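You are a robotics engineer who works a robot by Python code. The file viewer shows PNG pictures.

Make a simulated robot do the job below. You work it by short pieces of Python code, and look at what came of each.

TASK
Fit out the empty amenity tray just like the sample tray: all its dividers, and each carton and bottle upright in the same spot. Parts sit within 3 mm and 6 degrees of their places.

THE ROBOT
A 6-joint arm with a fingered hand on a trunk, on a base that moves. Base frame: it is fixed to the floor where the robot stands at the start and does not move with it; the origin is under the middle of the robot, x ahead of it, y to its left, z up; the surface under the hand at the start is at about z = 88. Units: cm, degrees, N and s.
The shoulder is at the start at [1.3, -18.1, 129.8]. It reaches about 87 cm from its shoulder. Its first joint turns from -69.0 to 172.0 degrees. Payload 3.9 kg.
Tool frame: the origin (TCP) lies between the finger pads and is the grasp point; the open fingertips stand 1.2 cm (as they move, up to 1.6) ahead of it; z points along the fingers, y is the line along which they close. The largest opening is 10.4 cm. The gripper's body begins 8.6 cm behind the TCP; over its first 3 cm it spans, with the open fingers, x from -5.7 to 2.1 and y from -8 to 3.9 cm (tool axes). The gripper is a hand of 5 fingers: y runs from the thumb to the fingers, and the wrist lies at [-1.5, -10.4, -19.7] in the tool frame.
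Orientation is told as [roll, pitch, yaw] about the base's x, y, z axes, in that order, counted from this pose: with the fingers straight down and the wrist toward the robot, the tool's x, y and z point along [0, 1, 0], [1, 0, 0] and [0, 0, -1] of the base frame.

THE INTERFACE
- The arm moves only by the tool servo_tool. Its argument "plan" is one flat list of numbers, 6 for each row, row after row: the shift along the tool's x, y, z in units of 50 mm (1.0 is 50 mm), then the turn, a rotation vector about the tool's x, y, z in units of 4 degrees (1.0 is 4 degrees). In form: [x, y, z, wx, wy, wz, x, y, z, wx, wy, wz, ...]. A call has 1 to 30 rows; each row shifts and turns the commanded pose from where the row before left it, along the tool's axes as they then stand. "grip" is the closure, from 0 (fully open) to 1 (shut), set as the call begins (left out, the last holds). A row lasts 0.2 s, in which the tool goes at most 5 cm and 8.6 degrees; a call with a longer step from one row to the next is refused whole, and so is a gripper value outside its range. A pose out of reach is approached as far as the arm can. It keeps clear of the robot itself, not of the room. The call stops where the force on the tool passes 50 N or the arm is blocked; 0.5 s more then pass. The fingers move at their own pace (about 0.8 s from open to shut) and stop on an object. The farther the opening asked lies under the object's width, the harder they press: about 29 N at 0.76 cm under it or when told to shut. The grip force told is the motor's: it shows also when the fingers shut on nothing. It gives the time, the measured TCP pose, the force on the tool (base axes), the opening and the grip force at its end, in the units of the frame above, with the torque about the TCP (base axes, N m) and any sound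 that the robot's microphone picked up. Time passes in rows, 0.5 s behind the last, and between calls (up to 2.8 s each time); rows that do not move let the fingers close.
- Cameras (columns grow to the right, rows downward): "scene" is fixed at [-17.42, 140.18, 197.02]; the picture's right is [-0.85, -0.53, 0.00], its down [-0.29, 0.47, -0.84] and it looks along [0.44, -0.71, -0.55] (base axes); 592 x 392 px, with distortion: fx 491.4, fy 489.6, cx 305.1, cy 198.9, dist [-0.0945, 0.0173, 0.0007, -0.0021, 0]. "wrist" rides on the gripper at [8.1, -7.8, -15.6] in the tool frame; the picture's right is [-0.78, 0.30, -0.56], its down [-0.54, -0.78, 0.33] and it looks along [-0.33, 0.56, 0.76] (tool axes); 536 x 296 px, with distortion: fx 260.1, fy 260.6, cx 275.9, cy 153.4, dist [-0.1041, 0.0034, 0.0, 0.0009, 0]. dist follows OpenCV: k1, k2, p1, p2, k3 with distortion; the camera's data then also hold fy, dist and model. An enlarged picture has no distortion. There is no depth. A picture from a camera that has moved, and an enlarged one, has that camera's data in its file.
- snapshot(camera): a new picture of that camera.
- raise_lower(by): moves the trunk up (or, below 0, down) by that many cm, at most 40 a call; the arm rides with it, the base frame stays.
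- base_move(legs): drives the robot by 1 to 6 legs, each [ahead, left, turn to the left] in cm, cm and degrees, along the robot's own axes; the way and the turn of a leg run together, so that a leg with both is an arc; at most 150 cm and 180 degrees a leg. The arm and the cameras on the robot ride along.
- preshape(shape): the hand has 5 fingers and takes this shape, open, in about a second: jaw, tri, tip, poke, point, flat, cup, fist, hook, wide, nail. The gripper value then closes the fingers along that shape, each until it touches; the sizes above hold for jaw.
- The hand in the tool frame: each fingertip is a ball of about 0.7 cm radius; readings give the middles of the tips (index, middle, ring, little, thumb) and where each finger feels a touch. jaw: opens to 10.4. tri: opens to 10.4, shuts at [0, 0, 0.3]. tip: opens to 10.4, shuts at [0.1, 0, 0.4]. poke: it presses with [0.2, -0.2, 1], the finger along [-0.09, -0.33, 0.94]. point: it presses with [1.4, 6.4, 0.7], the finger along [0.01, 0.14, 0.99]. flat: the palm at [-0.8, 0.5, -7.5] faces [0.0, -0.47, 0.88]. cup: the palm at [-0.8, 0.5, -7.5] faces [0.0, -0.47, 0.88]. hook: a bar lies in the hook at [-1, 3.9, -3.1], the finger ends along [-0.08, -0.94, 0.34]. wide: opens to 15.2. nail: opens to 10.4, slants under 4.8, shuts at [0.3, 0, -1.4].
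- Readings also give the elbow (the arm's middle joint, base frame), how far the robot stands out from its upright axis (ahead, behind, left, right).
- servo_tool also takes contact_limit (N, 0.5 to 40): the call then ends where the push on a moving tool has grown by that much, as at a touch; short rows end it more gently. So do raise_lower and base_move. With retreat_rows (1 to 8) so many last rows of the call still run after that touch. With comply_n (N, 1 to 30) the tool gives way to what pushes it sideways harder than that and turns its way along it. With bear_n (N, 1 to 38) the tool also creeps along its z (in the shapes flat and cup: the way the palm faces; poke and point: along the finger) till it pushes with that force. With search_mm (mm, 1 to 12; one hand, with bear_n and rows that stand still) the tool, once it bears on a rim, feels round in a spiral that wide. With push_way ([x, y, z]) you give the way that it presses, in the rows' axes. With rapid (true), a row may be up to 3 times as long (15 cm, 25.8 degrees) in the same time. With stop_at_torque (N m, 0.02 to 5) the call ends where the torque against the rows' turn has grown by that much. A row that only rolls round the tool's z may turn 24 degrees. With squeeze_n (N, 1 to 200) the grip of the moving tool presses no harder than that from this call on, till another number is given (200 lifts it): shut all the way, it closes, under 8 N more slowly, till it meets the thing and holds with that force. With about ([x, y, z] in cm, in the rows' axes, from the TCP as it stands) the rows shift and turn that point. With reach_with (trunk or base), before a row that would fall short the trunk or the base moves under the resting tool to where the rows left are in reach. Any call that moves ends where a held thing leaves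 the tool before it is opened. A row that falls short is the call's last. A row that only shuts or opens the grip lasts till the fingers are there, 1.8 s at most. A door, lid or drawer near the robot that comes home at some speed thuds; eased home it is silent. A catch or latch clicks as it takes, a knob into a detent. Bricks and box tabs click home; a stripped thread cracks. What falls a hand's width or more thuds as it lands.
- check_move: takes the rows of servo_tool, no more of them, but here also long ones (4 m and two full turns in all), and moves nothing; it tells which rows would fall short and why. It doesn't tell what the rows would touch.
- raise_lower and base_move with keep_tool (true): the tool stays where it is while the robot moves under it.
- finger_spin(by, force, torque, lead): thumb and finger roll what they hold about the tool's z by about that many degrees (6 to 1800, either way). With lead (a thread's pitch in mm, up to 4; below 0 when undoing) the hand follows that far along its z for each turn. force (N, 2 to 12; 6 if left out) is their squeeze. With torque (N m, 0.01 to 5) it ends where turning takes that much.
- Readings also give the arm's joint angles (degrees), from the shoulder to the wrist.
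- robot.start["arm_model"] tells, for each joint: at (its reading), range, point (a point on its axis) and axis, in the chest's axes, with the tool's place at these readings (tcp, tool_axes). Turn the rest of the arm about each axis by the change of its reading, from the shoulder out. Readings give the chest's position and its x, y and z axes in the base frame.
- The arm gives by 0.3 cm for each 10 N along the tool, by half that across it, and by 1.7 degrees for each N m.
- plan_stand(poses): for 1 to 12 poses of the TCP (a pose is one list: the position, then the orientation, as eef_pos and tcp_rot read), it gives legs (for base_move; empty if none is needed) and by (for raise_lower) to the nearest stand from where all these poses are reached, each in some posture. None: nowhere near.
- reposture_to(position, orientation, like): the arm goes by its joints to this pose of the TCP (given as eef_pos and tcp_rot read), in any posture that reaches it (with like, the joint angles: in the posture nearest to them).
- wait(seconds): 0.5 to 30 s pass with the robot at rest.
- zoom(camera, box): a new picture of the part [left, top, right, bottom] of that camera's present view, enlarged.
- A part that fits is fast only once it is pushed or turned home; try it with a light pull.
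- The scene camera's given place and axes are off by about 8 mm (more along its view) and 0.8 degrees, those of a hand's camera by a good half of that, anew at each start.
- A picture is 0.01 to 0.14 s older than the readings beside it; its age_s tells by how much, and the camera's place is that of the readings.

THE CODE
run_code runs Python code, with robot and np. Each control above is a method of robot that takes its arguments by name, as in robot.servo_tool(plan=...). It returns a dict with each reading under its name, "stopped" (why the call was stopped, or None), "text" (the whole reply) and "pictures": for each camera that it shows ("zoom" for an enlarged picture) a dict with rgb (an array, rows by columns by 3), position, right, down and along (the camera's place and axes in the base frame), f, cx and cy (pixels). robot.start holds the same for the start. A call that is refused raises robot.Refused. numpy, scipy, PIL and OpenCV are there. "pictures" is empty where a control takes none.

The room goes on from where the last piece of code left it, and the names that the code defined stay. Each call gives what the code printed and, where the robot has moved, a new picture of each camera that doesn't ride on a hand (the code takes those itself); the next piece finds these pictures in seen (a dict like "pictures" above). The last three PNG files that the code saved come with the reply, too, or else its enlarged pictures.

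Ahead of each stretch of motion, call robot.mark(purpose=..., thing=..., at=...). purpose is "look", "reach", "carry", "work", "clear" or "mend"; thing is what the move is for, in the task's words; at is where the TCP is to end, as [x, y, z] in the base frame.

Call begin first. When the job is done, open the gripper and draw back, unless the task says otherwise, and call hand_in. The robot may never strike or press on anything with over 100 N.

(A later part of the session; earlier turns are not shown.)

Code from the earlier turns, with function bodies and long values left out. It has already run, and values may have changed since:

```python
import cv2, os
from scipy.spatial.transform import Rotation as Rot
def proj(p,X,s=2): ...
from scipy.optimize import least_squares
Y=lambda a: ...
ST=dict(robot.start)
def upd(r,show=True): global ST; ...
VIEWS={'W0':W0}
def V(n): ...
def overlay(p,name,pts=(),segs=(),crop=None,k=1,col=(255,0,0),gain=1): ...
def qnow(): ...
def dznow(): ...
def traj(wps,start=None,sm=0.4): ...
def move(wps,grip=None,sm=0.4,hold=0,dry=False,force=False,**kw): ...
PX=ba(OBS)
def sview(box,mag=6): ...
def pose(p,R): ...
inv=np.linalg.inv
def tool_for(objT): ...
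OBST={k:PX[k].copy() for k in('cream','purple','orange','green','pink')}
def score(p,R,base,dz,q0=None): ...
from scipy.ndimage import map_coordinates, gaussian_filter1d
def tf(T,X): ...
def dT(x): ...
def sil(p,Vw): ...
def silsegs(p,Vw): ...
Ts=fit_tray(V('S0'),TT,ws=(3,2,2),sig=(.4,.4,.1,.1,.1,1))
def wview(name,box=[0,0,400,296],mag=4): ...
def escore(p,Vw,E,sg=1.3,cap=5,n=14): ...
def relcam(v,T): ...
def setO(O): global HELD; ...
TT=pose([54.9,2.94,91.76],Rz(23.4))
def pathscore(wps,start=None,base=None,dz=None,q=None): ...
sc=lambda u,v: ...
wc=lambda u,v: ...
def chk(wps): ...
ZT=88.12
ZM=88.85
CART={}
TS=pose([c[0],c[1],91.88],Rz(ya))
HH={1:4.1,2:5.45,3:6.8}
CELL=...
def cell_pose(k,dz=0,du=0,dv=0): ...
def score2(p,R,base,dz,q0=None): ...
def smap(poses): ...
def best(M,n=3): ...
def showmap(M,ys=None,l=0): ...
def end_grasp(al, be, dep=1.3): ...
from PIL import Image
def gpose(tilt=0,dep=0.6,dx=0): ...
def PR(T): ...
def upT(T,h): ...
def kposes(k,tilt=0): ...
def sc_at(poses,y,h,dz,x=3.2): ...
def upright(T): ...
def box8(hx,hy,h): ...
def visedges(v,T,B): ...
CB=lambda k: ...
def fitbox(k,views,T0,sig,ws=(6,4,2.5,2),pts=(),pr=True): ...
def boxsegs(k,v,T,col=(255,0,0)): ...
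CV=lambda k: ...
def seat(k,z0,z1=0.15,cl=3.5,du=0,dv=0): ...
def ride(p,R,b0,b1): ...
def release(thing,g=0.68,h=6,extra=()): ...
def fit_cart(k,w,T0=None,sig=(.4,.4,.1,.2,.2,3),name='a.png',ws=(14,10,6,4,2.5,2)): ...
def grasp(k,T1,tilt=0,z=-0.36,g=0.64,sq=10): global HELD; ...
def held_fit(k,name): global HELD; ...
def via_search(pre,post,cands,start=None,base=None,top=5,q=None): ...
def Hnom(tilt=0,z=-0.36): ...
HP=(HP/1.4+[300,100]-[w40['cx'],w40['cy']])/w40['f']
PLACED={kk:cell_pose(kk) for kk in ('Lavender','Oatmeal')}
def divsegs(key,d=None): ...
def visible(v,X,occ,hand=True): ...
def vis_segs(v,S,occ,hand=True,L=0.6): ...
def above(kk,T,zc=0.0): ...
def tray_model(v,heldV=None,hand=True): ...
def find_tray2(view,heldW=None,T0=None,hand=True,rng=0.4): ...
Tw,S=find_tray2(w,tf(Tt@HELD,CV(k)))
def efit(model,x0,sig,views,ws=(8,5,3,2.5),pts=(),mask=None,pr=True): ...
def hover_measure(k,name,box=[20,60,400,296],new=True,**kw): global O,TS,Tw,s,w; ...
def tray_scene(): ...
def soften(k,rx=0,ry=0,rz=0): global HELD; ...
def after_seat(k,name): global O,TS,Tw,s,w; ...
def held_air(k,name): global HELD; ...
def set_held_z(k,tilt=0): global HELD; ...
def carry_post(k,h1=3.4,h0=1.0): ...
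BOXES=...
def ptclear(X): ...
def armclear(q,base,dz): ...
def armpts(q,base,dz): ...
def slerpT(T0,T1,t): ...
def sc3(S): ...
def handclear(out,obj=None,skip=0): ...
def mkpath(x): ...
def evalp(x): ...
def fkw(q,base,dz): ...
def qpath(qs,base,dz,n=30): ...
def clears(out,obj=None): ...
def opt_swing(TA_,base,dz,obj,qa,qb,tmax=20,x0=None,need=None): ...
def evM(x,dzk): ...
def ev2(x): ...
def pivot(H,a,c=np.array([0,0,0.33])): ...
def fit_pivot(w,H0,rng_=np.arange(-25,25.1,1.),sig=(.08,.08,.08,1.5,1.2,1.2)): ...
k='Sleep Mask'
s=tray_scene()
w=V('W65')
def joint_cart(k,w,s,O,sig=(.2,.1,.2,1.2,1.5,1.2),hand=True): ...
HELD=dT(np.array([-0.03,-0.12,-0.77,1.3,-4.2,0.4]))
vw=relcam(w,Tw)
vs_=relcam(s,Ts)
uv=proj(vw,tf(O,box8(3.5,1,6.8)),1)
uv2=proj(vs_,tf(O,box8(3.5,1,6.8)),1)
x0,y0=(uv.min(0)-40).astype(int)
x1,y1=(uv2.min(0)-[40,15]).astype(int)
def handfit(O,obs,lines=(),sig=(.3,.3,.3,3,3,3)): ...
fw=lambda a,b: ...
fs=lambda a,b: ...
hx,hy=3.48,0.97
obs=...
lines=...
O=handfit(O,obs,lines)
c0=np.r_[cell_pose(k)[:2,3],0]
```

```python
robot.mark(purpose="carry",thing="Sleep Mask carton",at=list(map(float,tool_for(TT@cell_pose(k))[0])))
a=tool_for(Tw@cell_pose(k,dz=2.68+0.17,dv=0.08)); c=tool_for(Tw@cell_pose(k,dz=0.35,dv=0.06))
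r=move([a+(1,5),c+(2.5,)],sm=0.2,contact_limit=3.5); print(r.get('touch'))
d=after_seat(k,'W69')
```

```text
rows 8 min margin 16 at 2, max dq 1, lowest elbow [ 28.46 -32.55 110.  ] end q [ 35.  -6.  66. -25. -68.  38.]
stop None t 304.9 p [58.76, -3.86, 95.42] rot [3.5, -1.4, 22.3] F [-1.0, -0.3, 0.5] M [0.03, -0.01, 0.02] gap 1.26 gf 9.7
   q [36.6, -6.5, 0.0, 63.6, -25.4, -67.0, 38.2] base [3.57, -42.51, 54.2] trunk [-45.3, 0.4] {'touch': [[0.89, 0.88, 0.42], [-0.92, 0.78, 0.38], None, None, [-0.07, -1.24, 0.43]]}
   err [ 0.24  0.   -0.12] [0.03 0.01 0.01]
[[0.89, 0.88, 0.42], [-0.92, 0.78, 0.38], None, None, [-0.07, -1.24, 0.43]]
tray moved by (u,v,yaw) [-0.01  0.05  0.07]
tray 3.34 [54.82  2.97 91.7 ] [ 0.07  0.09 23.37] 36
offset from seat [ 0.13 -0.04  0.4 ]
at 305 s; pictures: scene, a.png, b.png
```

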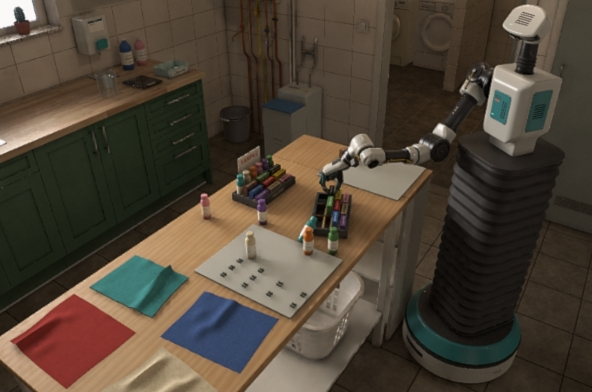

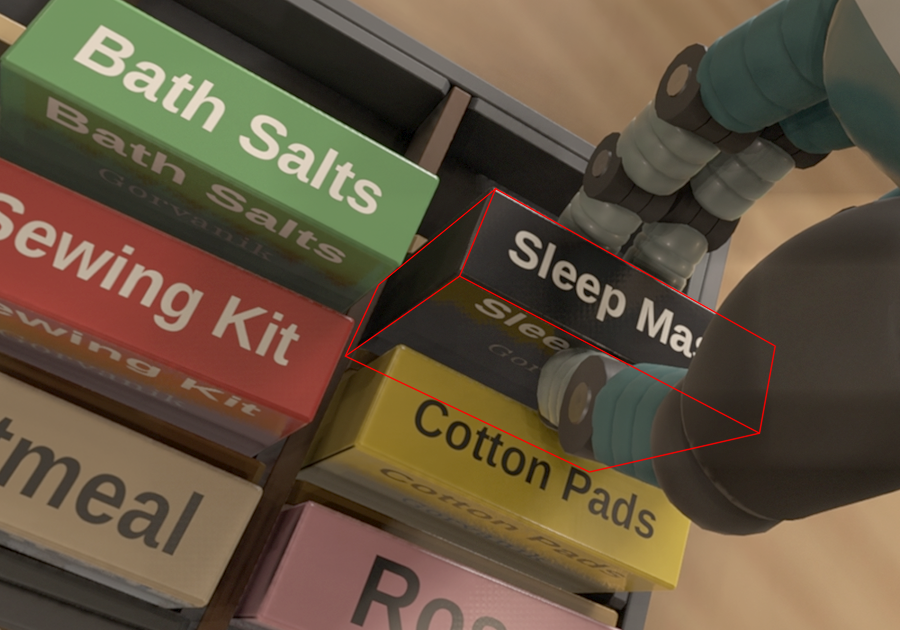

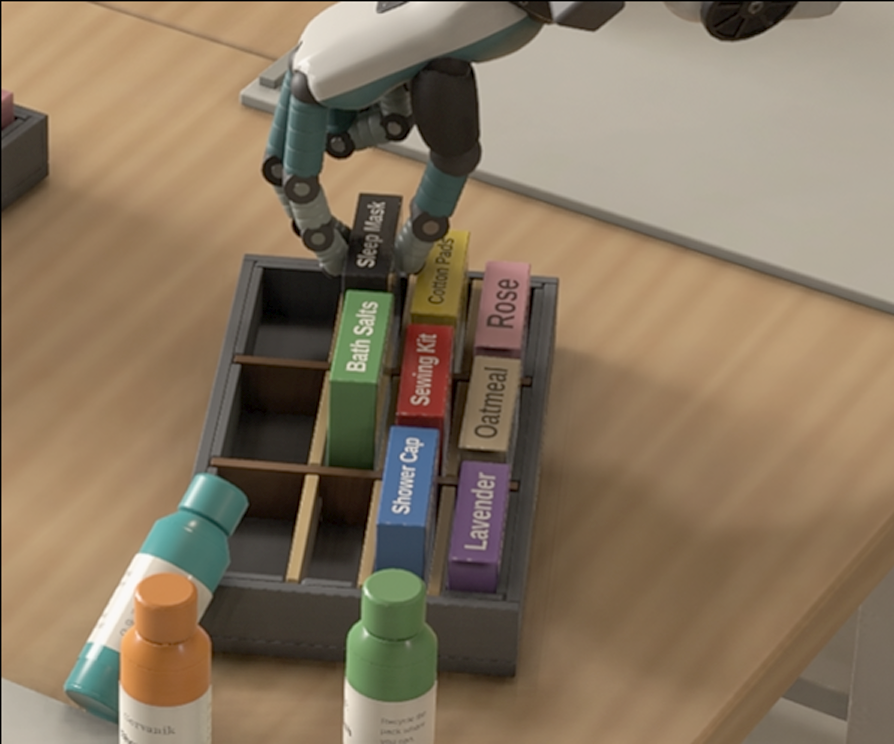

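```python
r=release('Sleep Mask carton',g=0.69,h=4); PLACED[k]=cell_pose(k)
k='Shoe Mitt'; OBST.pop('mitt',None); A=CART[k]['T']@inv(Hnom(0,-0.3))
post=[PR(upT(A,4.5))+(22,42),PR(upT(A,3))+(10,)]
c=chk(post); print(c,pathscore(post+[PR(A)]),handclear(traj(post)[1])); assert c.startswith('every') and pathscore(post)[0].min()>2.3
robot.mark(purpose="reach",thing="Shoe Mitt carton",at=list(map(float,A[:3,3])))
r=move(post,grip=0.58)
s=tray_scene(); overlay(s,'b.png',gain=1.5,k=1.5)
wview('W70',[60,60,400,296]); w=V('W70'); T1=fit_cart(k,w)
```

```text
rows 6 min margin 17 at 5, max dq 2, lowest elbow [ 28.65 -32.55 110.07] end q [ 37.  -6.  70. -24. -73.  35.]
stop None t 307.2 p [58.85, -3.46, 99.58] rot [3.4, -1.5, 22.2] F [-0.4, 0.0, 0.8] M [0.0, 0.02, 0.02] gap 3.08 gf 0.1
   q [38.4, -7.1, 0.0, 68.2, -25.0, -72.9, 35.7] base [3.57, -42.51, 54.2] trunk [-45.3, 0.4] {}
   err [0.09 0.4  0.16] [-0.05 -0.13 -0.1 ]
every row is in reach (array([17.1,  7.9, 10.3]), 13) 3.852249473121417
rows 12 min margin 17 at 0, max dq 7, lowest elbow [ 34.03 -44.57 106.54] end q [  6.  40.  98.   5. -91.  72.]
stop None t 310.6 p [71.22, -40.12, 98.25] rot [-0.2, -0.9, -16.5] F [-0.2, 0.5, -0.1] M [0.01, -0.01, 0.01] gap 4.04 gf 0.0
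   q [7.6, 38.8, 0.0, 97.3, 3.1, -91.9, 70.2] base [3.57, -42.51, 54.2] trunk [-45.3, 0.4] {}
   err [-0.06 -0.1  -0.1 ] [-0.16  0.15  0.04]
tray moved by (u,v,yaw) [ 0.    0.03 -0.04]
fit [(89, 0.39, 0.88)] []
coarse [ 0.36 -0.24  0.  ] dx [-0.02 -0.06 -0.02 -0.51  0.04  0.19] T [ 71.   -39.58  95.67] [  0.   -0.5 -16.7] pic-eef [ 0.13  0.12 -0.  ]
at 311 s; pictures: scene, b.png, a.png
```

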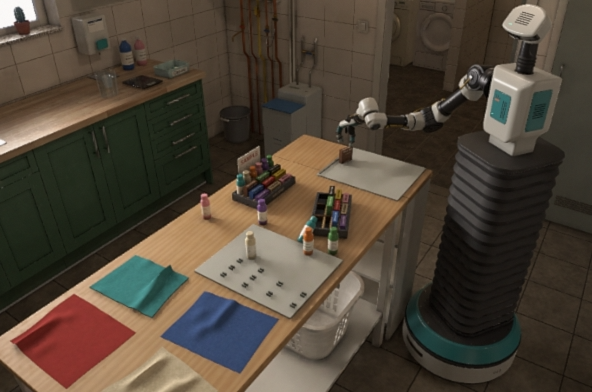

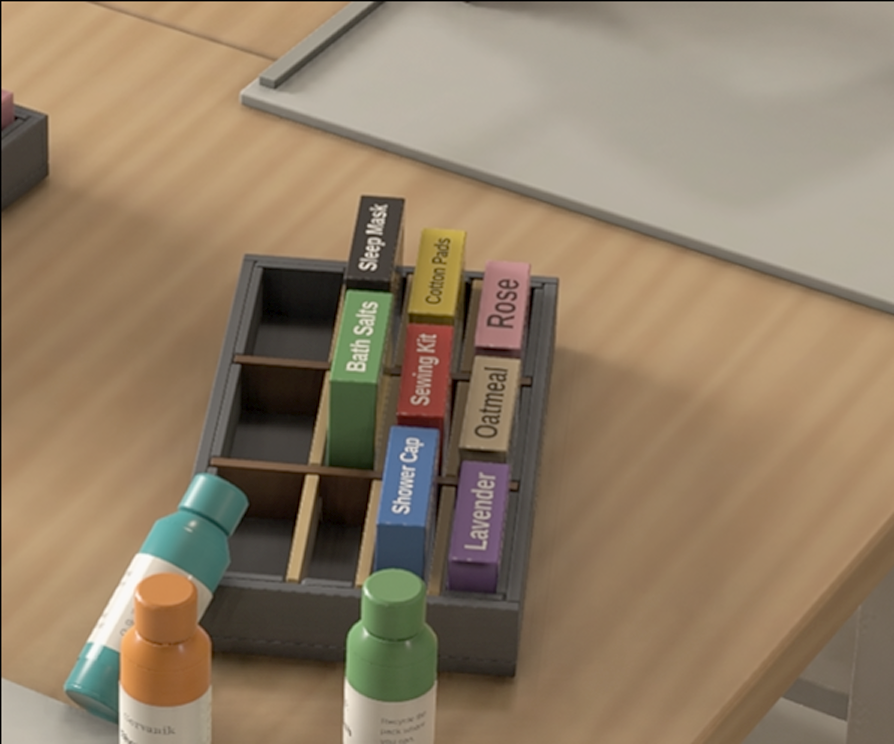

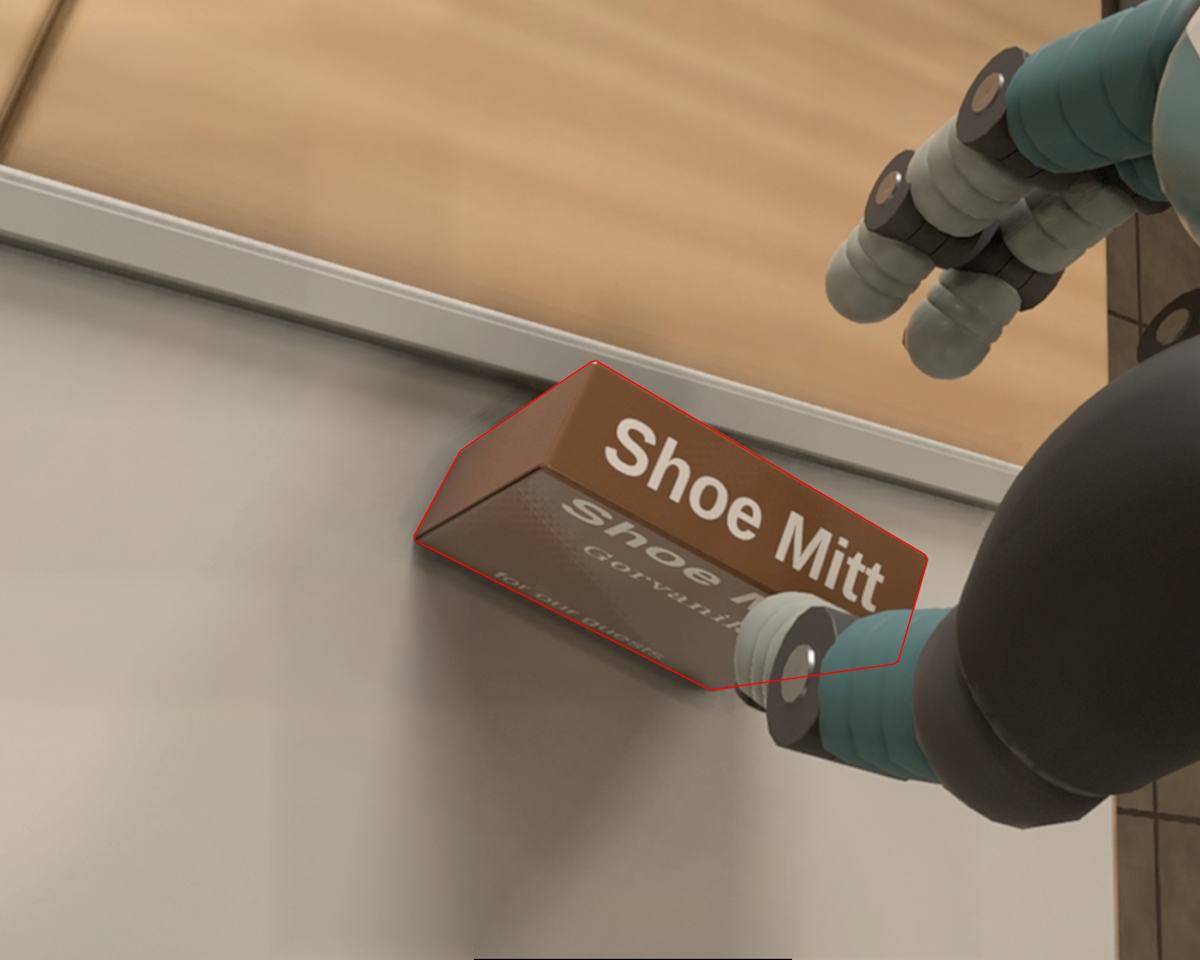

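```python
T1_mitt=T1.copy(); T_pic=ST['_T'].copy()
PROF={'R':1.7,'hs':7.3,'hn':8.5,'rn':1.0,'rc':1.18,'hc':8.65,'H':10.45}
def bparts(P=None,n=72):
    P=PROF if P is None else P; th=np.arange(n)*2*np.pi/n; R_=P['R']
    body=[(0,R_-0.25),(0.08,R_-0.08),(0.28,R_)]+[(h,R_) for h in np.linspace(0.8,P['hs'],12)]+[(P['hs']+(P['hn']-P['hs'])*np.sin(a),P['rn']+(R_-P['rn'])*np.cos(a)**P.get('e',0.8)) for a in np.radians([15,30,45,60,75,89])]
    cap=[(h,P['rc']) for h in np.linspace(P['hc'],P['H']-0.18,5)]+[(P['H']-0.05,P['rc']-0.06),(P['H'],P['rc']-0.18)]
    return [np.array([[r_*np.cos(t),r_*np.sin(t),h] for h,r_ in pr for t in th]) for pr in (body,cap)]
def bcontour(v,T,parts,step=7):
    out=[]; UV=[proj(v,tf(T,P_),1) for P_ in parts]; Hs=[cv2.convexHull(u.astype(np.float32),returnPoints=False)[:,0] for u in UV]
    for i,(u,hh) in enumerate(zip(UV,Hs)):
        other=UV[1-i][Hs[1-i]].astype(np.float32); last=None; cen=u[hh].mean(0)
        for a,b in zip(hh,np.roll(hh,-1)):
            L=np.linalg.norm(u[b]-u[a])
            if L<0.3: continue
            t=(u[b]-u[a])/L; n=np.array([-t[1],t[0]]); n*=np.sign(n@(u[a]-cen))
            for s_ in np.arange(0,1,min(1,step/L)):
                c=u[a]+(u[b]-u[a])*s_
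                if last is not None and np.linalg.norm(c-last)<step*0.9: continue
                if cv2.pointPolygonTest(other,(float(c[0]),float(c[1])),True)>-2: continue
                out.append((i,a,b,s_,c,n)); last=c
    return out
def edge_at(v,c,n,w_,thr=2.0):
    im=v.get('_f')
    if im is None: im=v['_f']=(255*(v['rgb']/255.)**0.75).astype(np.float32)
    H_,W_=im.shape[:2]
    if not(w_+6<c[0]<W_-w_-6 and w_+6<c[1]<H_-w_-6): return None
    o=np.arange(-w_-3,w_+3.01,0.5); t=np.array([n[1],-n[0]]); g=c[None,None]+o[:,None,None]*n+np.arange(-1,2)[None,:,None]*t
    pr=cv2.remap(im,g[...,0].astype(np.float32),g[...,1].astype(np.float32),cv2.INTER_LINEAR).mean(1)
    if pr.sum(1).min()<3: return None
    gm=np.linalg.norm(gaussian_filter1d(pr,1.6,axis=0,order=1),axis=1)*2; sc=gm*np.exp(-0.5*(o/w_)**2)
    pk=[i for i in range(5,len(o)-5) if gm[i]>=gm[i-1] and gm[i]>gm[i+1] and gm[i]>thr]
    if not pk: return None
    i=max(pk,key=lambda i:sc[i]); d=0.5*(gm[i-1]-gm[i+1])/(gm[i-1]-2*gm[i]+gm[i+1]); return c+(o[i]+0.5*d)*n
def bfit(model,x0,sig,views,ws=(10,6,4,2.5,2),mask=None,pr=True):
    # model(x)->(list of T per view, parts)
    x=np.array(x0,float); x0=x.copy(); sig=np.array(sig,float); rob=lambda r:np.sign(r)*np.sqrt(np.log1p(r*r))
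    for w_ in ws:
        Ts_,parts=model(x); M=[]
        for v,T in zip(views,Ts_):
            ms=[]
            for i,a,b,s_,c,n in bcontour(v,T,parts,v.get('step',7)):
                if mask is not None and mask(v,c): continue
                q=edge_at(v,c,n,w_*v.get('wsc',1))
                if q is not None: ms.append((a+i*len(parts[0]),b+i*len(parts[0]),s_,q,n))
            M.append([np.array(z) for z in zip(*ms)] if ms else None)
        def re(x):
            Ts_,parts=model(x); P_=np.vstack(parts)
            return [((proj(v,tf(T,P_[m[0]]+(P_[m[1]]-P_[m[0]])*m[2][:,None]),1)-m[3])*m[4]).sum(1) for v,T,m in zip(views,Ts_,M) if m is not None]
        x=least_squares(lambda x:np.concatenate([0.7*rob(r/max(0.7,w_/4)) for r in re(x)]+[(x-x0)/sig]),x).x
    if pr: print('bfit',[(len(r),round(float(np.median(np.abs(r))),2),round(float((np.abs(r)<1.2).mean()),2)) for r in re(x)])
    return x
def bcrop(v,T,parts=None,pad=25,size=520,gain=1.4,extra=()):
    parts=bparts() if parts is None else parts; C=np.array([c[4] for c in bcontour(v,T,parts,v.get('step',7))]); H_,W_=v['rgb'].shape[:2]
    lo=np.maximum(0,C.min(0)-pad).astype(int); hi=np.minimum([W_,H_],C.max(0)+pad).astype(int); out=np.zeros((size,size,3),np.uint8)
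    if (hi-lo).min()<5: return out
    kk=size/(hi-lo).max(); im=cv2.resize(v['rgb'][lo[1]:hi[1],lo[0]:hi[0]],None,fx=kk,fy=kk,interpolation=cv2.INTER_CUBIC); im=np.ascontiguousarray((255*(im/255.)**(1/gain)).astype(np.uint8))
    for c in C: cv2.circle(im,tuple(int(round(z*16)) for z in (c-lo+.5)*kk-.5),14,(255,0,0),-1,cv2.LINE_AA,4)
    for P0,P1,col in extra:
        a,b=[tuple(int(round(z*16)) for z in (u-lo+.5)*kk-.5) for u in proj(v,tf(T,np.array([P0,P1])),1)]; cv2.line(im,a,b,col,1,cv2.LINE_AA,4)
    im=im[:size,:size]; out[:im.shape[0],:im.shape[1]]=im; return out
def sheet(ims,name,nc=3):
    ims=list(ims)+[np.zeros_like(ims[0])]*((-len(ims))%nc); Image.fromarray(np.vstack([np.hstack(ims[i:i+nc]) for i in range(0,len(ims),nc)])).save(name)
SB=sview([190,180,350,275]); SB['step']=4; SB['wsc']=0.6; print(SB['rgb'].shape)
BT={n:pose([PX[n][0],PX[n][1],ZM if n in('cream','orange') else ZT],np.eye(3)) for n in ('cream','orange','green','purple','pink')}
vs=[V('W62'),V('W62'),SB,SB]; nm=['green','orange','green','orange']; keys=['R','hs','hn','rn','rc','hc','H']
def mdl(x):
    P=dict(zip(keys,x[:7])); D={'green':np.r_[x[7:9],0,0,0,0],'orange':np.r_[x[9:11],0,0,0,0]}
    return [pose(x[11:14]*(i<2),np.eye(3))@BT[n]@dT(D[n]) for i,n in enumerate(nm)],bparts(P)
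x=bfit(mdl,[PROF[k_] for k_ in keys]+[0]*7,[.1,.4,.3,.2,.1,.2,.2,.3,.3,.3,.3,.1,.1,.1],vs); print(x.round(2))
Ts_,parts=mdl(x); sheet([bcrop(v_,T,parts,size=700) for v_,T in zip(vs,Ts_)],'a.png',2)
```

```text
(576, 966, 3)
bfit [(84, 0.44, 0.79), (71, 0.3, 0.85), (88, 0.38, 0.89), (85, 0.34, 0.91)]
[ 1.74  7.35  8.46  1.06  1.2   8.65 10.52  0.1  -0.15  0.13 -0.08  0.05  0.19  0.05]
at 311 s; pictures: a.png
```

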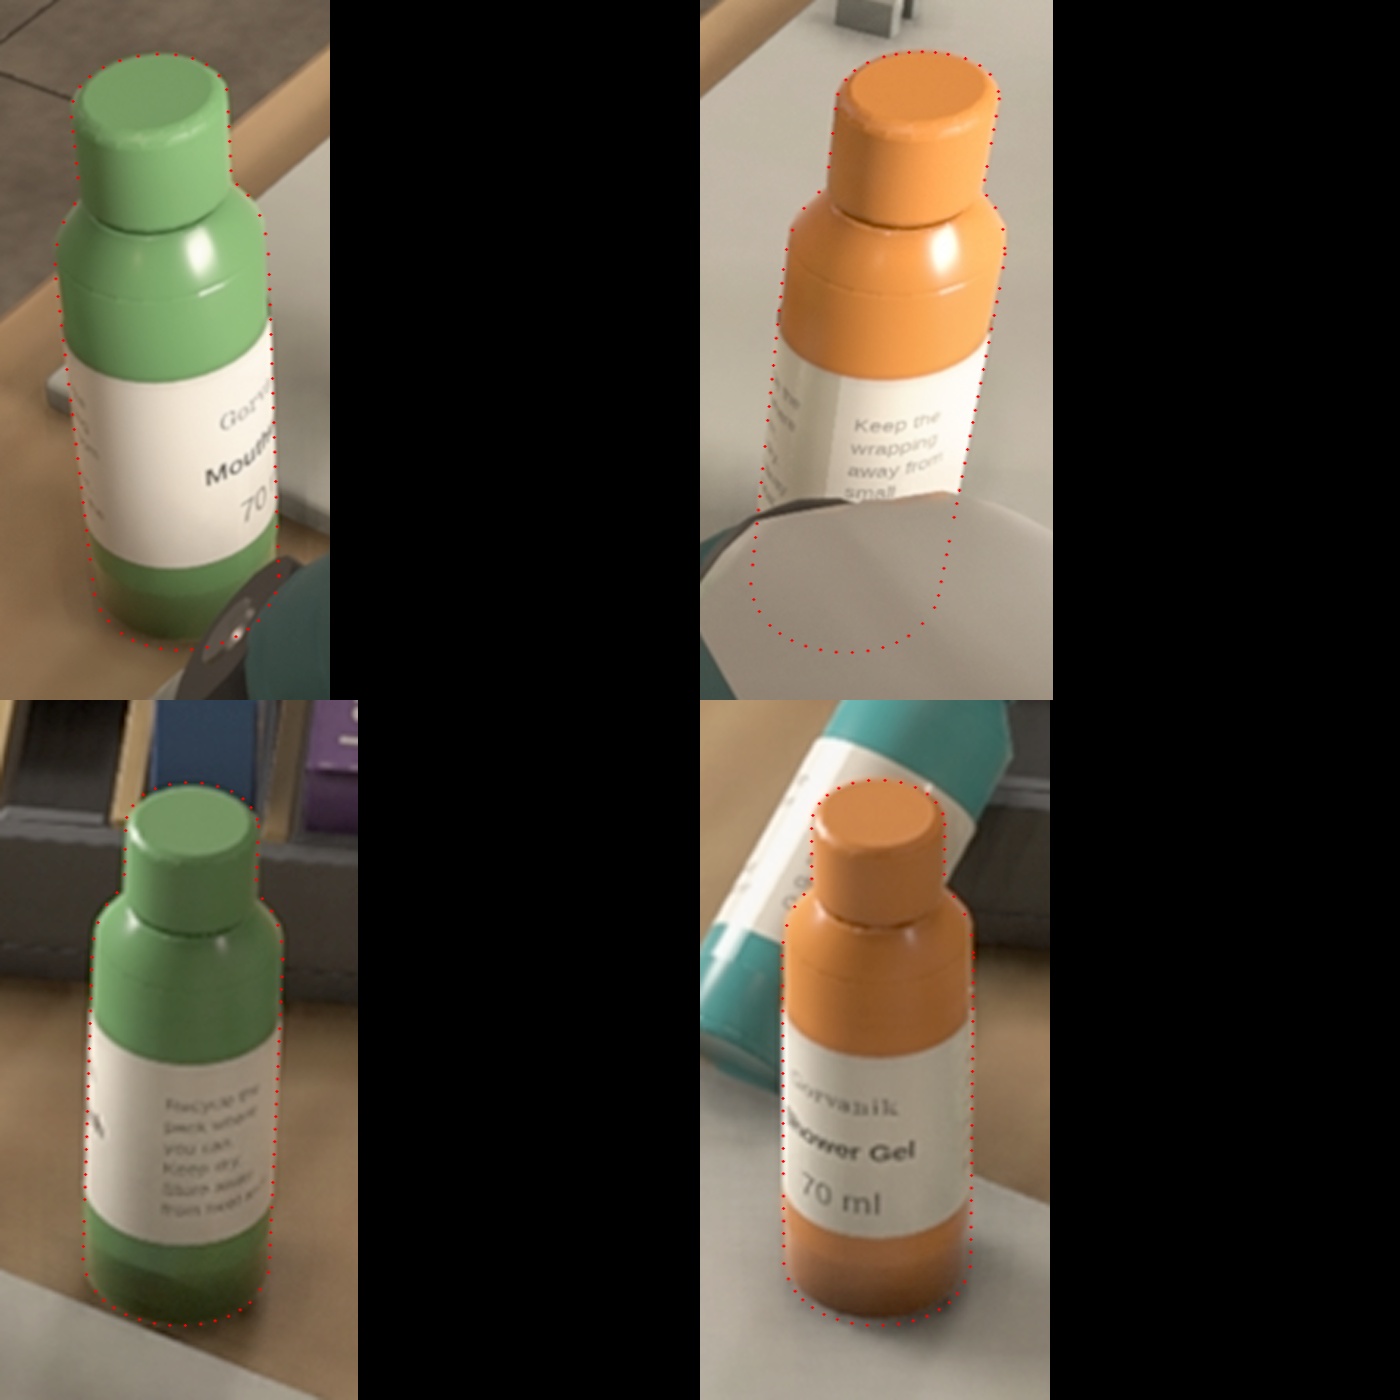

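```python
PROF.update(R=1.72,hs=7.35,hn=8.46,rn=1.06,rc=1.19,hc=8.65,H=10.48)
def bparts(P=None,n=72):
    P=PROF if P is None else P; th=np.arange(n)*2*np.pi/n; R_=P['R']
    body=[(0,R_-0.42),(0.12,R_-0.17),(0.4,R_-0.03)]+[(h,R_) for h in np.linspace(0.9,P['hs'],12)]+[(P['hs']+(P['hn']-P['hs'])*np.sin(a),P['rn']+(R_-P['rn'])*np.cos(a)**0.8) for a in np.radians([15,30,45,60,75,89])]
    cap=[(h,P['rc']) for h in np.linspace(P['hc'],P['H']-0.18,5)]+[(P['H']-0.05,P['rc']-0.06),(P['H'],P['rc']-0.18)]
    return [np.array([[r_*np.cos(t),r_*np.sin(t),h] for h,r_ in pr for t in th]) for pr in (body,cap)]
BP=bparts(); BT['green']=BT['green']@dT(np.r_[x[7:9],0,0,0,0]); BT['orange']=BT['orange']@dT(np.r_[x[9:11],0,0,0,0])
print(sorted(VIEWS.keys()))
w48=V('W48'); w33=V('W33')
# cap-top centre read in the scene and W48 pictures
def axisT(b,t):
    z=(t-b)/np.linalg.norm(t-b); x_=np.cross([0,0,1.],z); x_/=np.linalg.norm(x_); return pose(t-z*PROF['H'],np.stack([x_,np.cross(z,x_),z],1))
T0=axisT(np.array([56.5,23.5,89.8]),np.array([55.3,15.6,95.5]))
names=['W1z','W15','W20','W21','W22','W23','W48','W33']; vs=[SB]+[V(n) for n in names]
sheet([bcrop(v_,T0,BP,pad=70) for v_ in vs],'a.png',3)
```

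```text
['S0', 'S2', 'W0', 'W1', 'W10', 'W11', 'W12', 'W13', 'W14', 'W15', 'W16', 'W17', 'W18', 'W19', 'W1z', 'W2', 'W20', 'W21', 'W22', 'W23', 'W24', 'W25', 'W26', 'W27', 'W28', 'W29', 'W3', 'W30', 'W31', 'W32', 'W33', 'W34', 'W35', 'W36', 'W37', 'W38', 'W39', 'W4', 'W40', 'W41', 'W42', 'W43', 'W44', 'W45', 'W46', 'W47', 'W48', 'W49', 'W5', 'W50', 'W51', 'W52', 'W53', 'W54', 'W55', 'W56', 'W57', 'W58', 'W59', 'W6', 'W60', 'W61', 'W62', 'W63', 'W64', 'W65', 'W66', 'W67', 'W68', 'W69', 'W7', 'W70', 'W8', 'W9']
at 311 s; pictures: a.png
```

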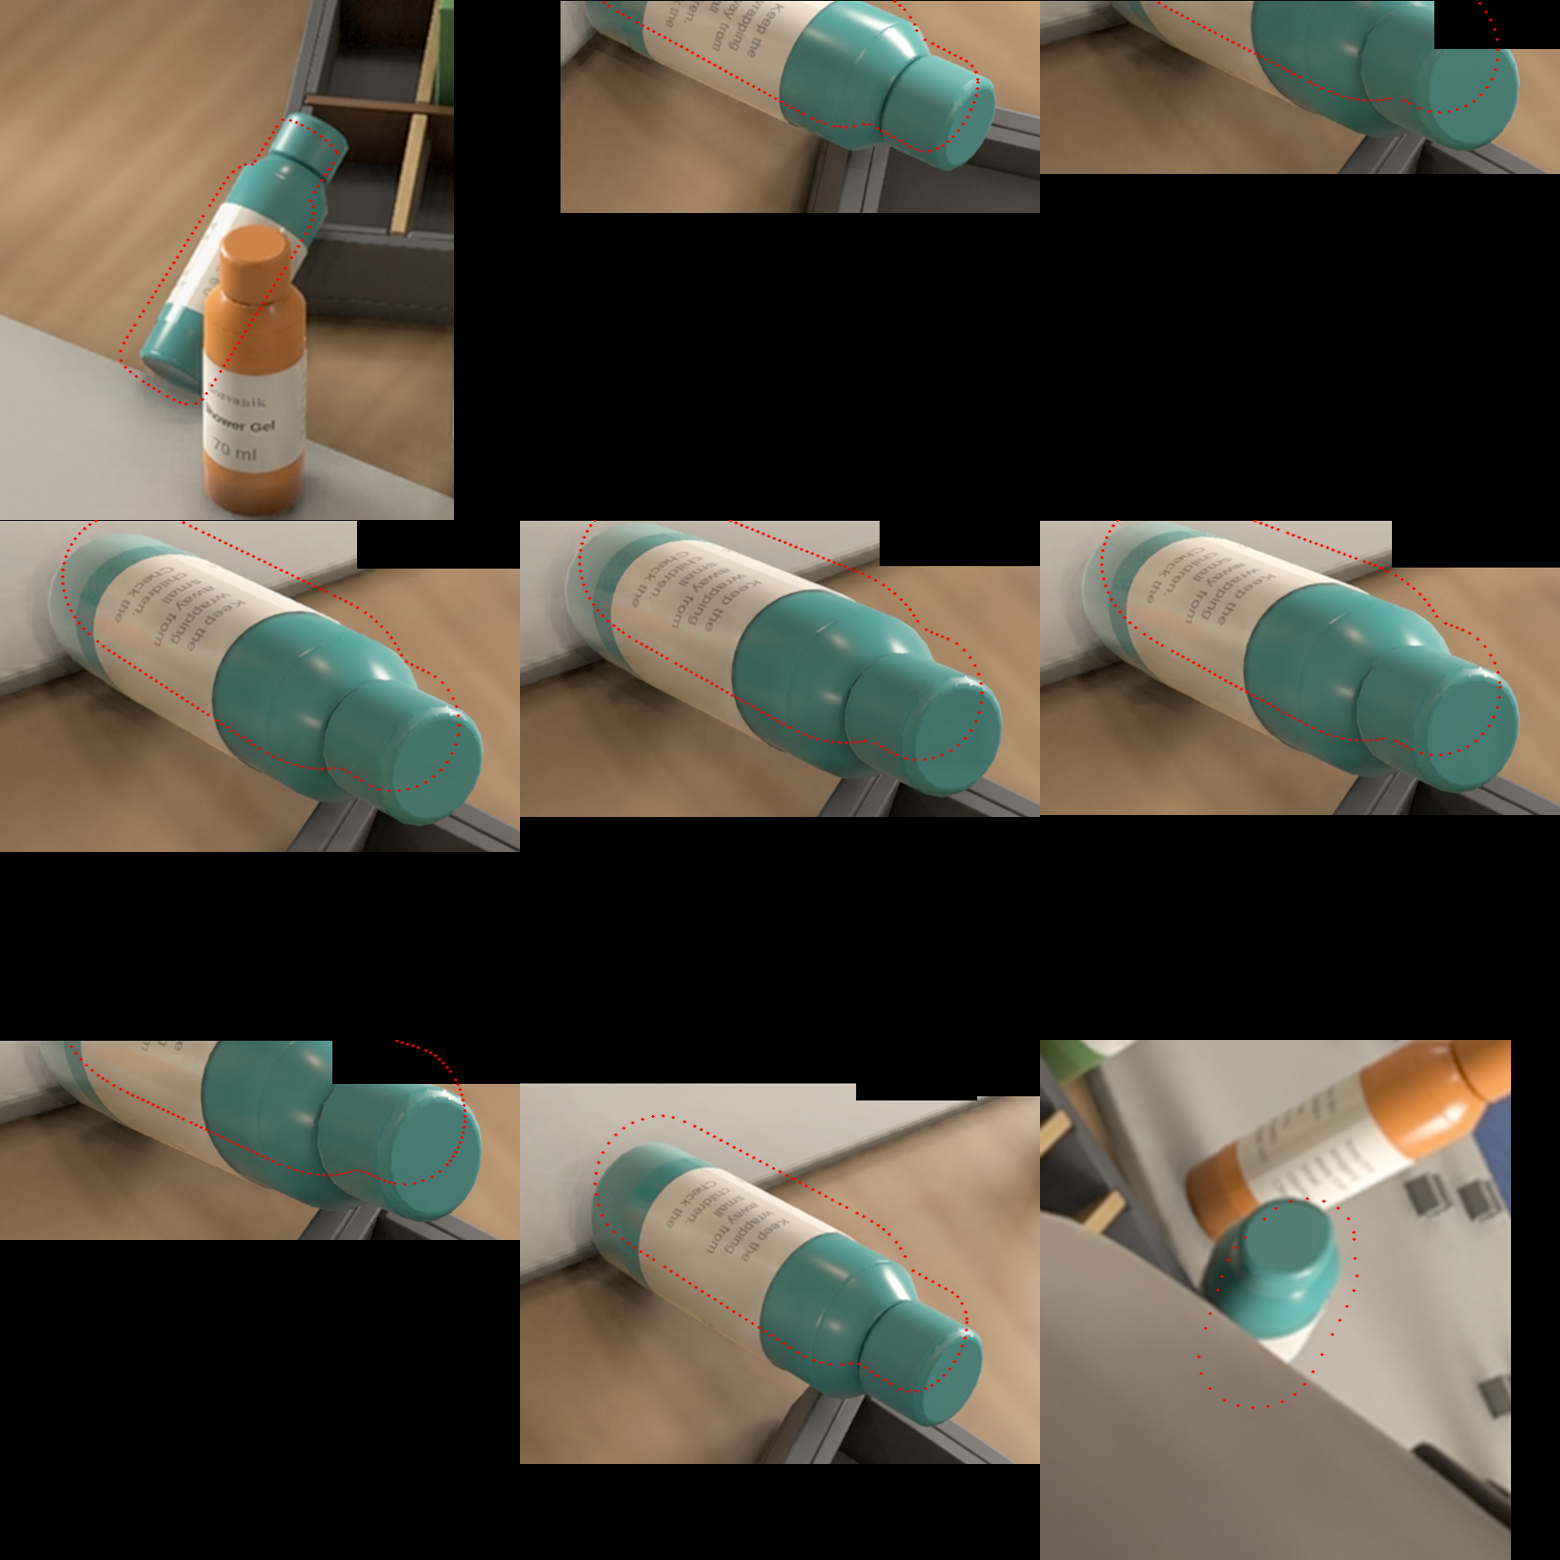

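```python
T0=axisT(np.array([55.6,22.7,89.9]),np.array([54.85,14.9,95.6])); names=['W20','W22','W48','W33']; vs=[SB]+[V(n) for n in names]
mdl=lambda x:([pose(x[5+3*i:8+3*i],np.eye(3))@T0@dT(np.r_[x[:5],0]) for i in range(len(vs))],BP)
x=bfit(mdl,np.zeros(5+3*len(vs)),[.6,.6,.6,6,6]+[.08]*(3*len(vs)),vs,ws=(25,16,10,6,4,2.5,2)); print(x.round(2))
BT['teal']=T0@dT(np.r_[x[:5],0]); Tb=BT['teal']; print('bottom',Tb[:3,3].round(2),'top',tf(Tb,[0,0,10.48]).round(2),'axis',Tb[:3,2].round(3),'elev',np.degrees(np.arcsin(Tb[2,2])),'top in tray',tf(inv(TT)@Tb,[0,0,10.48]).round(2))
sheet([bcrop(v_,T,BP,pad=40) for v_,T in zip(vs,mdl(x)[0])],'a.png',3)
capP=tf(inv(TT)@Tb,BP[1]); print(capP.min(0).round(2),capP.max(0).round(2))
```

```text
bfit [(89, 0.44, 0.97), (148, 0.56, 0.85), (135, 0.44, 0.71), (122, 0.68, 0.8), (20, 0.36, 0.75)]
[ 0.14  0.17  0.01  1.71  1.06  0.11  0.13 -0.05 -0.03 -0.03  0.14 -0.14 -0.02  0.09 -0.01 -0.05 -0.05  0.07 -0.02 -0.12]
bottom [55.81 23.42 89.58] top [55.17 14.78 95.49] axis [-0.06 -0.82  0.56] elev 34.318418302513365 top in tray [ 4.95 10.76  3.73]
[ 3.93 10.03  1.71] [ 6.75 12.91  4.63]
at 311 s; pictures: a.png
```

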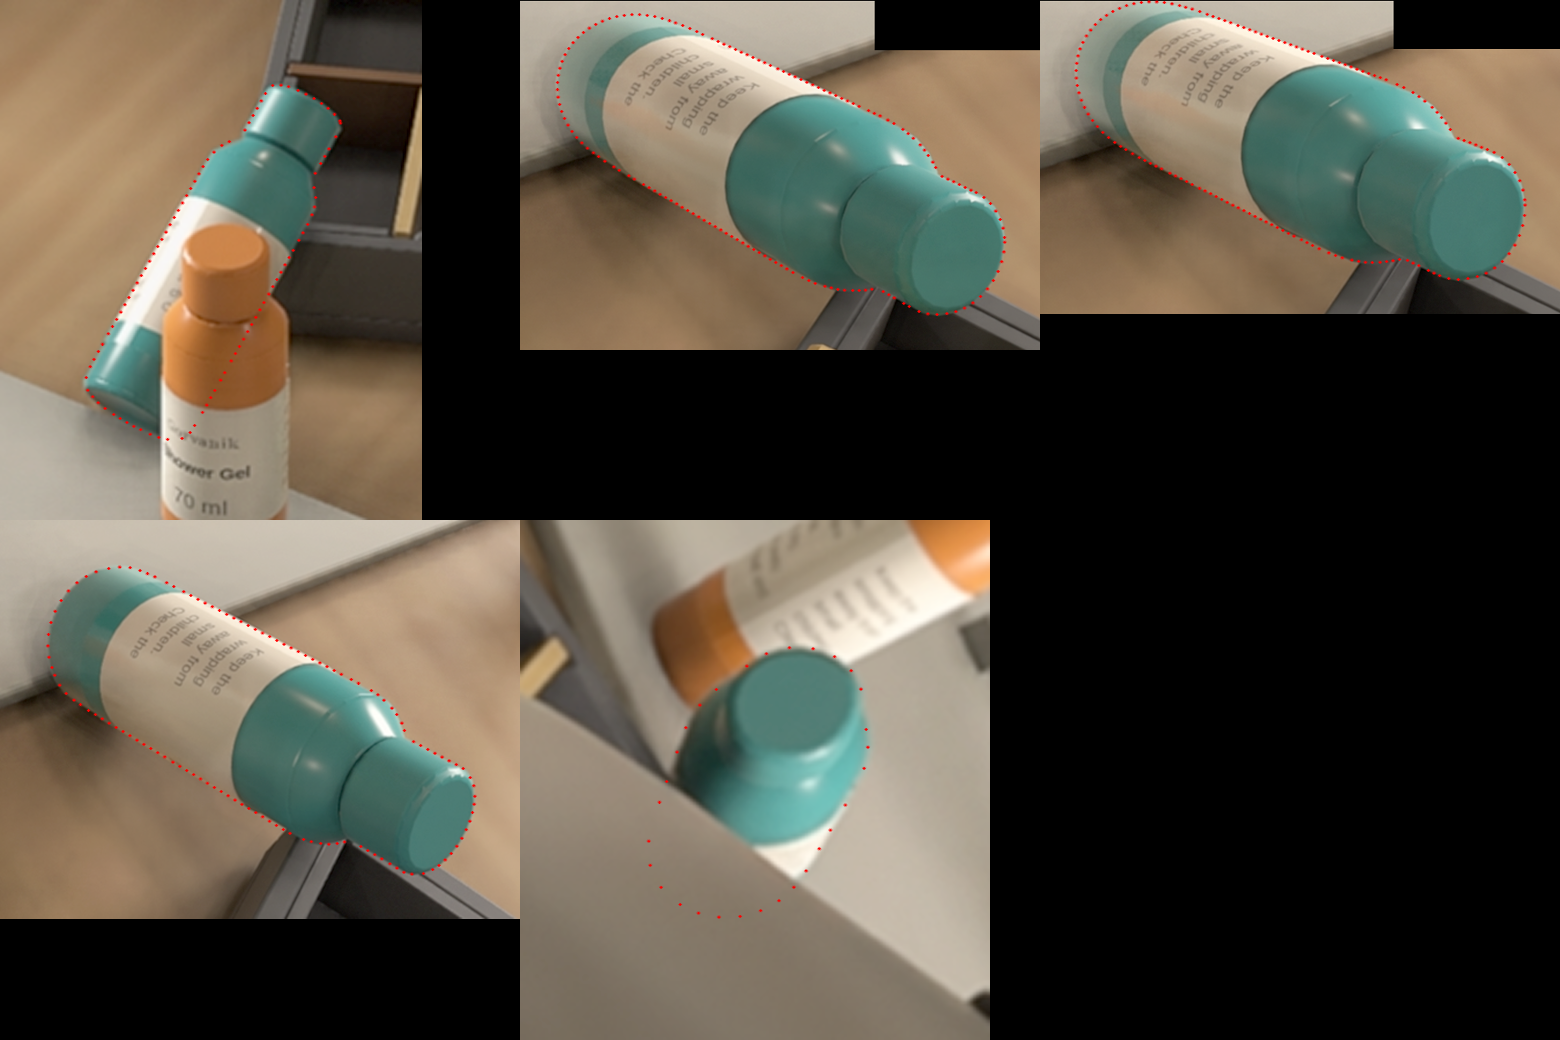

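```python
OBST['teal']=np.array([55.2,15.2,96.2]); ST['_T']=T_pic; k='Shoe Mitt'
T1s=T1_mitt@pose([-0.2,0,0],np.eye(3))
A=grasp(k,T1s,tilt=0,z=-0.25); p,R=set_held_z(k); HELD=HELD@pose([0.2,0,-0.15],np.eye(3))
b0=ST['robot x, y, heading']; dz=dznow(); BOXES['row3']=(TT@pose([0.66,-3.96,0],np.eye(3)),[1.05,7.55],95.95); objP=tf(HELD,box8(3.5,1,6.8))
L=(p+[-1,1,8.3],Y(-14)); pre=[(p+[0,0,2],R,12),L+(18,)]; q=qnow()
for o in traj(pre)[1]: q=score(*o,b0,dz,q)[1]
post=carry_post(k,5.6,1.0)
for h in (70,74,78,82):
    b1=[b0[0],b0[1],h]; st=ride(*L,b0,b1); print(h,pathscore(pre),st[0].round(1),pathscore(post+[tool_for(TT@cell_pose(k))],st,b1,dz,q),clears(traj(post,st)[1],objP).round(1))
```

```text
rows 4 min margin 25 at 0, max dq 2, lowest elbow [ 38.24 -59.29 109.16] end q [  5.  37.  94.   1. -87.  72.]
stop None t 311.9 p [70.91, -39.82, 95.3] rot [-0.1, -1.4, -16.4] F [0.4, -0.3, 0.3] M [-0.04, -0.04, 0.0] gap 3.75 gf 0.1
   q [6.4, 35.6, 0.0, 94.4, -0.7, -87.6, 70.5] base [3.57, -42.51, 54.2] trunk [-45.3, 0.4] {}
   err [-0.12 -0.02 -0.12] [-0.21 -0.35  0.33]
stop None t 313.6 p [70.97, -39.98, 95.38] rot [-0.1, -1.4, -16.4] F [0.3, -0.4, 0.1] M [-0.02, -0.02, 0.01] gap 1.65 gf 10.2
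   q [6.3, 35.7, 0.0, 94.6, -0.7, -87.8, 70.6] base [3.57, -42.51, 54.2] trunk [-45.3, 0.4] {'touch': [[0.76, 0.79, 0.36], [-0.82, 0.76, 0.28], None, None, [0.01, -1.16, 0.32]]}
[[0.76, 0.79, 0.36], [-0.82, 0.76, 0.28], None, None, [0.01, -1.16, 0.32]]
held z -0.32
70 (array([16.4,  6. , 12. ]), 5) [ 66.5 -21.  103.7] (array([15.1,  6.6, 11.8]), 15) [8.3 7.3 3.4 1.4 1.4 1.4 1.4 1.4 1.3 0.8 0.8 0.8 0.8 0.8]
74 (array([16.4,  6. , 12. ]), 5) [ 64.8 -16.7 103.7] (array([15.3,  6.6, 12. ]), 14) [5.6 2.9 1.4 1.4 1.4 1.4 1.4 1.3 0.8 0.8 0.8 0.8 0.8]
78 (array([16.4,  6. , 12. ]), 5) [ 62.9 -12.5 103.7] (array([15.6,  6.6, 12.2]), 13) [1.6 1.4 1.4 1.4 1.4 1.4 0.8 0.8 0.8 0.8 0.8]
82 (array([16.4,  6. , 12. ]), 5) [ 60.7  -8.4 103.7] (array([15.9,  6.7, 12.6]), 11) [1.4 1.4 1.4 1.4 1.3 0.8 0.8 0.8 0.8 0.8]
at 314 s; pictures: scene
```

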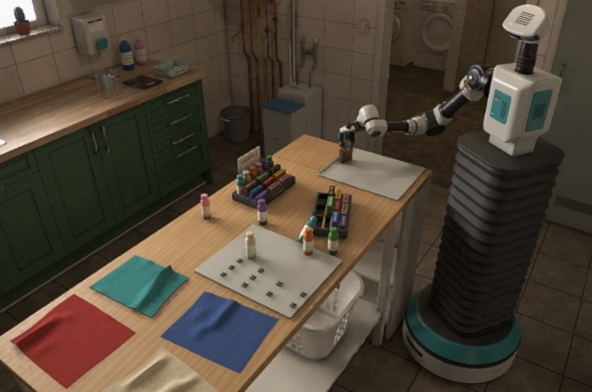

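```python
robot.mark(purpose="carry",thing="Shoe Mitt carton",at=list(map(float,tool_for(TT@cell_pose(k))[0])))
r=move(pre)
r=upd(robot.base_move(legs=[[0,0,72-b0[2]]]))
post=carry_post(k,5.8,1.1); c=chk(post); print(c,clears(traj(post)[1],objP).round(1)); assert c.startswith('every')
r=move(post)
hover_measure(k,'W71')
```

```text
rows 5 min margin 16 at 4, max dq 4, lowest elbow [ 38.36 -59.72 109.38] end q [  8.  44. 105.  10. -99.  71.]
stop None t 315.1 p [69.87, -39.02, 103.79] rot [0.1, 0.0, -14.4] F [-0.1, -0.4, -1.0] M [0.01, -0.02, 0.0] gap 1.55 gf 10.1
   q [10.0, 42.1, 0.0, 105.3, 7.8, -100.6, 68.8] base [3.57, -42.51, 54.2] trunk [-45.3, 0.4] {'touch': [[0.94, 0.8, 0.42], [-0.79, 0.69, 0.25], None, None, [0.11, -1.19, 0.35]]}
   err [-0.1  -0.04  0.11] [ 0.1  -0.02 -0.4 ]
stop None t 316.4 p [65.4, -18.71, 103.86] rot [-0.2, 0.0, 3.5] F [0.2, -0.1, -1.1] M [-0.01, 0.01, -0.01] gap 1.54 gf 10.4
   q [10.1, 41.9, 0.0, 105.2, 7.7, -100.6, 68.7] base [3.59, -42.84, 71.8] trunk [-45.3, 0.4] {'touch': [[0.86, 0.8, 0.44], [-0.74, 0.73, 0.35], None, None, [0.17, -1.18, 0.25]]}
every row is in reach [7.7 4.7 1.6 1.6 1.6 1.6 1.6 1.5 1.  0.8 0.8 0.8 0.8]
rows 13 min margin 15 at 1, max dq 8, lowest elbow [ 38.57 -37.74 108.59] end q [ 47.  -1.  51. -29. -73.  51.]
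stop None t 320.2 p [52.63, 10.28, 99.04] rot [0.0, -1.1, 23.1] F [-0.4, -0.4, -0.7] M [-0.01, 0.0, 0.01] gap 1.55 gf 9.7
   q [46.6, -0.7, 0.0, 51.5, -29.9, -73.1, 51.6] base [3.59, -42.83, 71.8] trunk [-45.3, 0.4] {'touch': [[0.94, 0.75, 0.47], [-0.91, 0.79, 0.39], None, None, [0.09, -1.19, 0.31]]}
   err [ 0.11 -0.04 -0.15] [ 0.04 -0.09 -0.3 ]
tray moved by (u,v,yaw) [-0.    0.05 -0.02]
tray 3.5 [54.83  2.93 91.62] [-0.09 -0.09 23.25] 19
fit [(72, 0.31, 0.94), (62, 0.3, 0.94)] []
slide 0.16 d [0.04 0.01 0.18] | +end bottom [0.08 3.39 0.83]  -end bottom [-0.   -3.61  0.87]  top mid [ 0.04 -0.06  7.65]
held [ 0.24 -0.07 -0.29] [ 1.  -0.5  0.6]
at 320 s; pictures: scene, a.png, b.png
```

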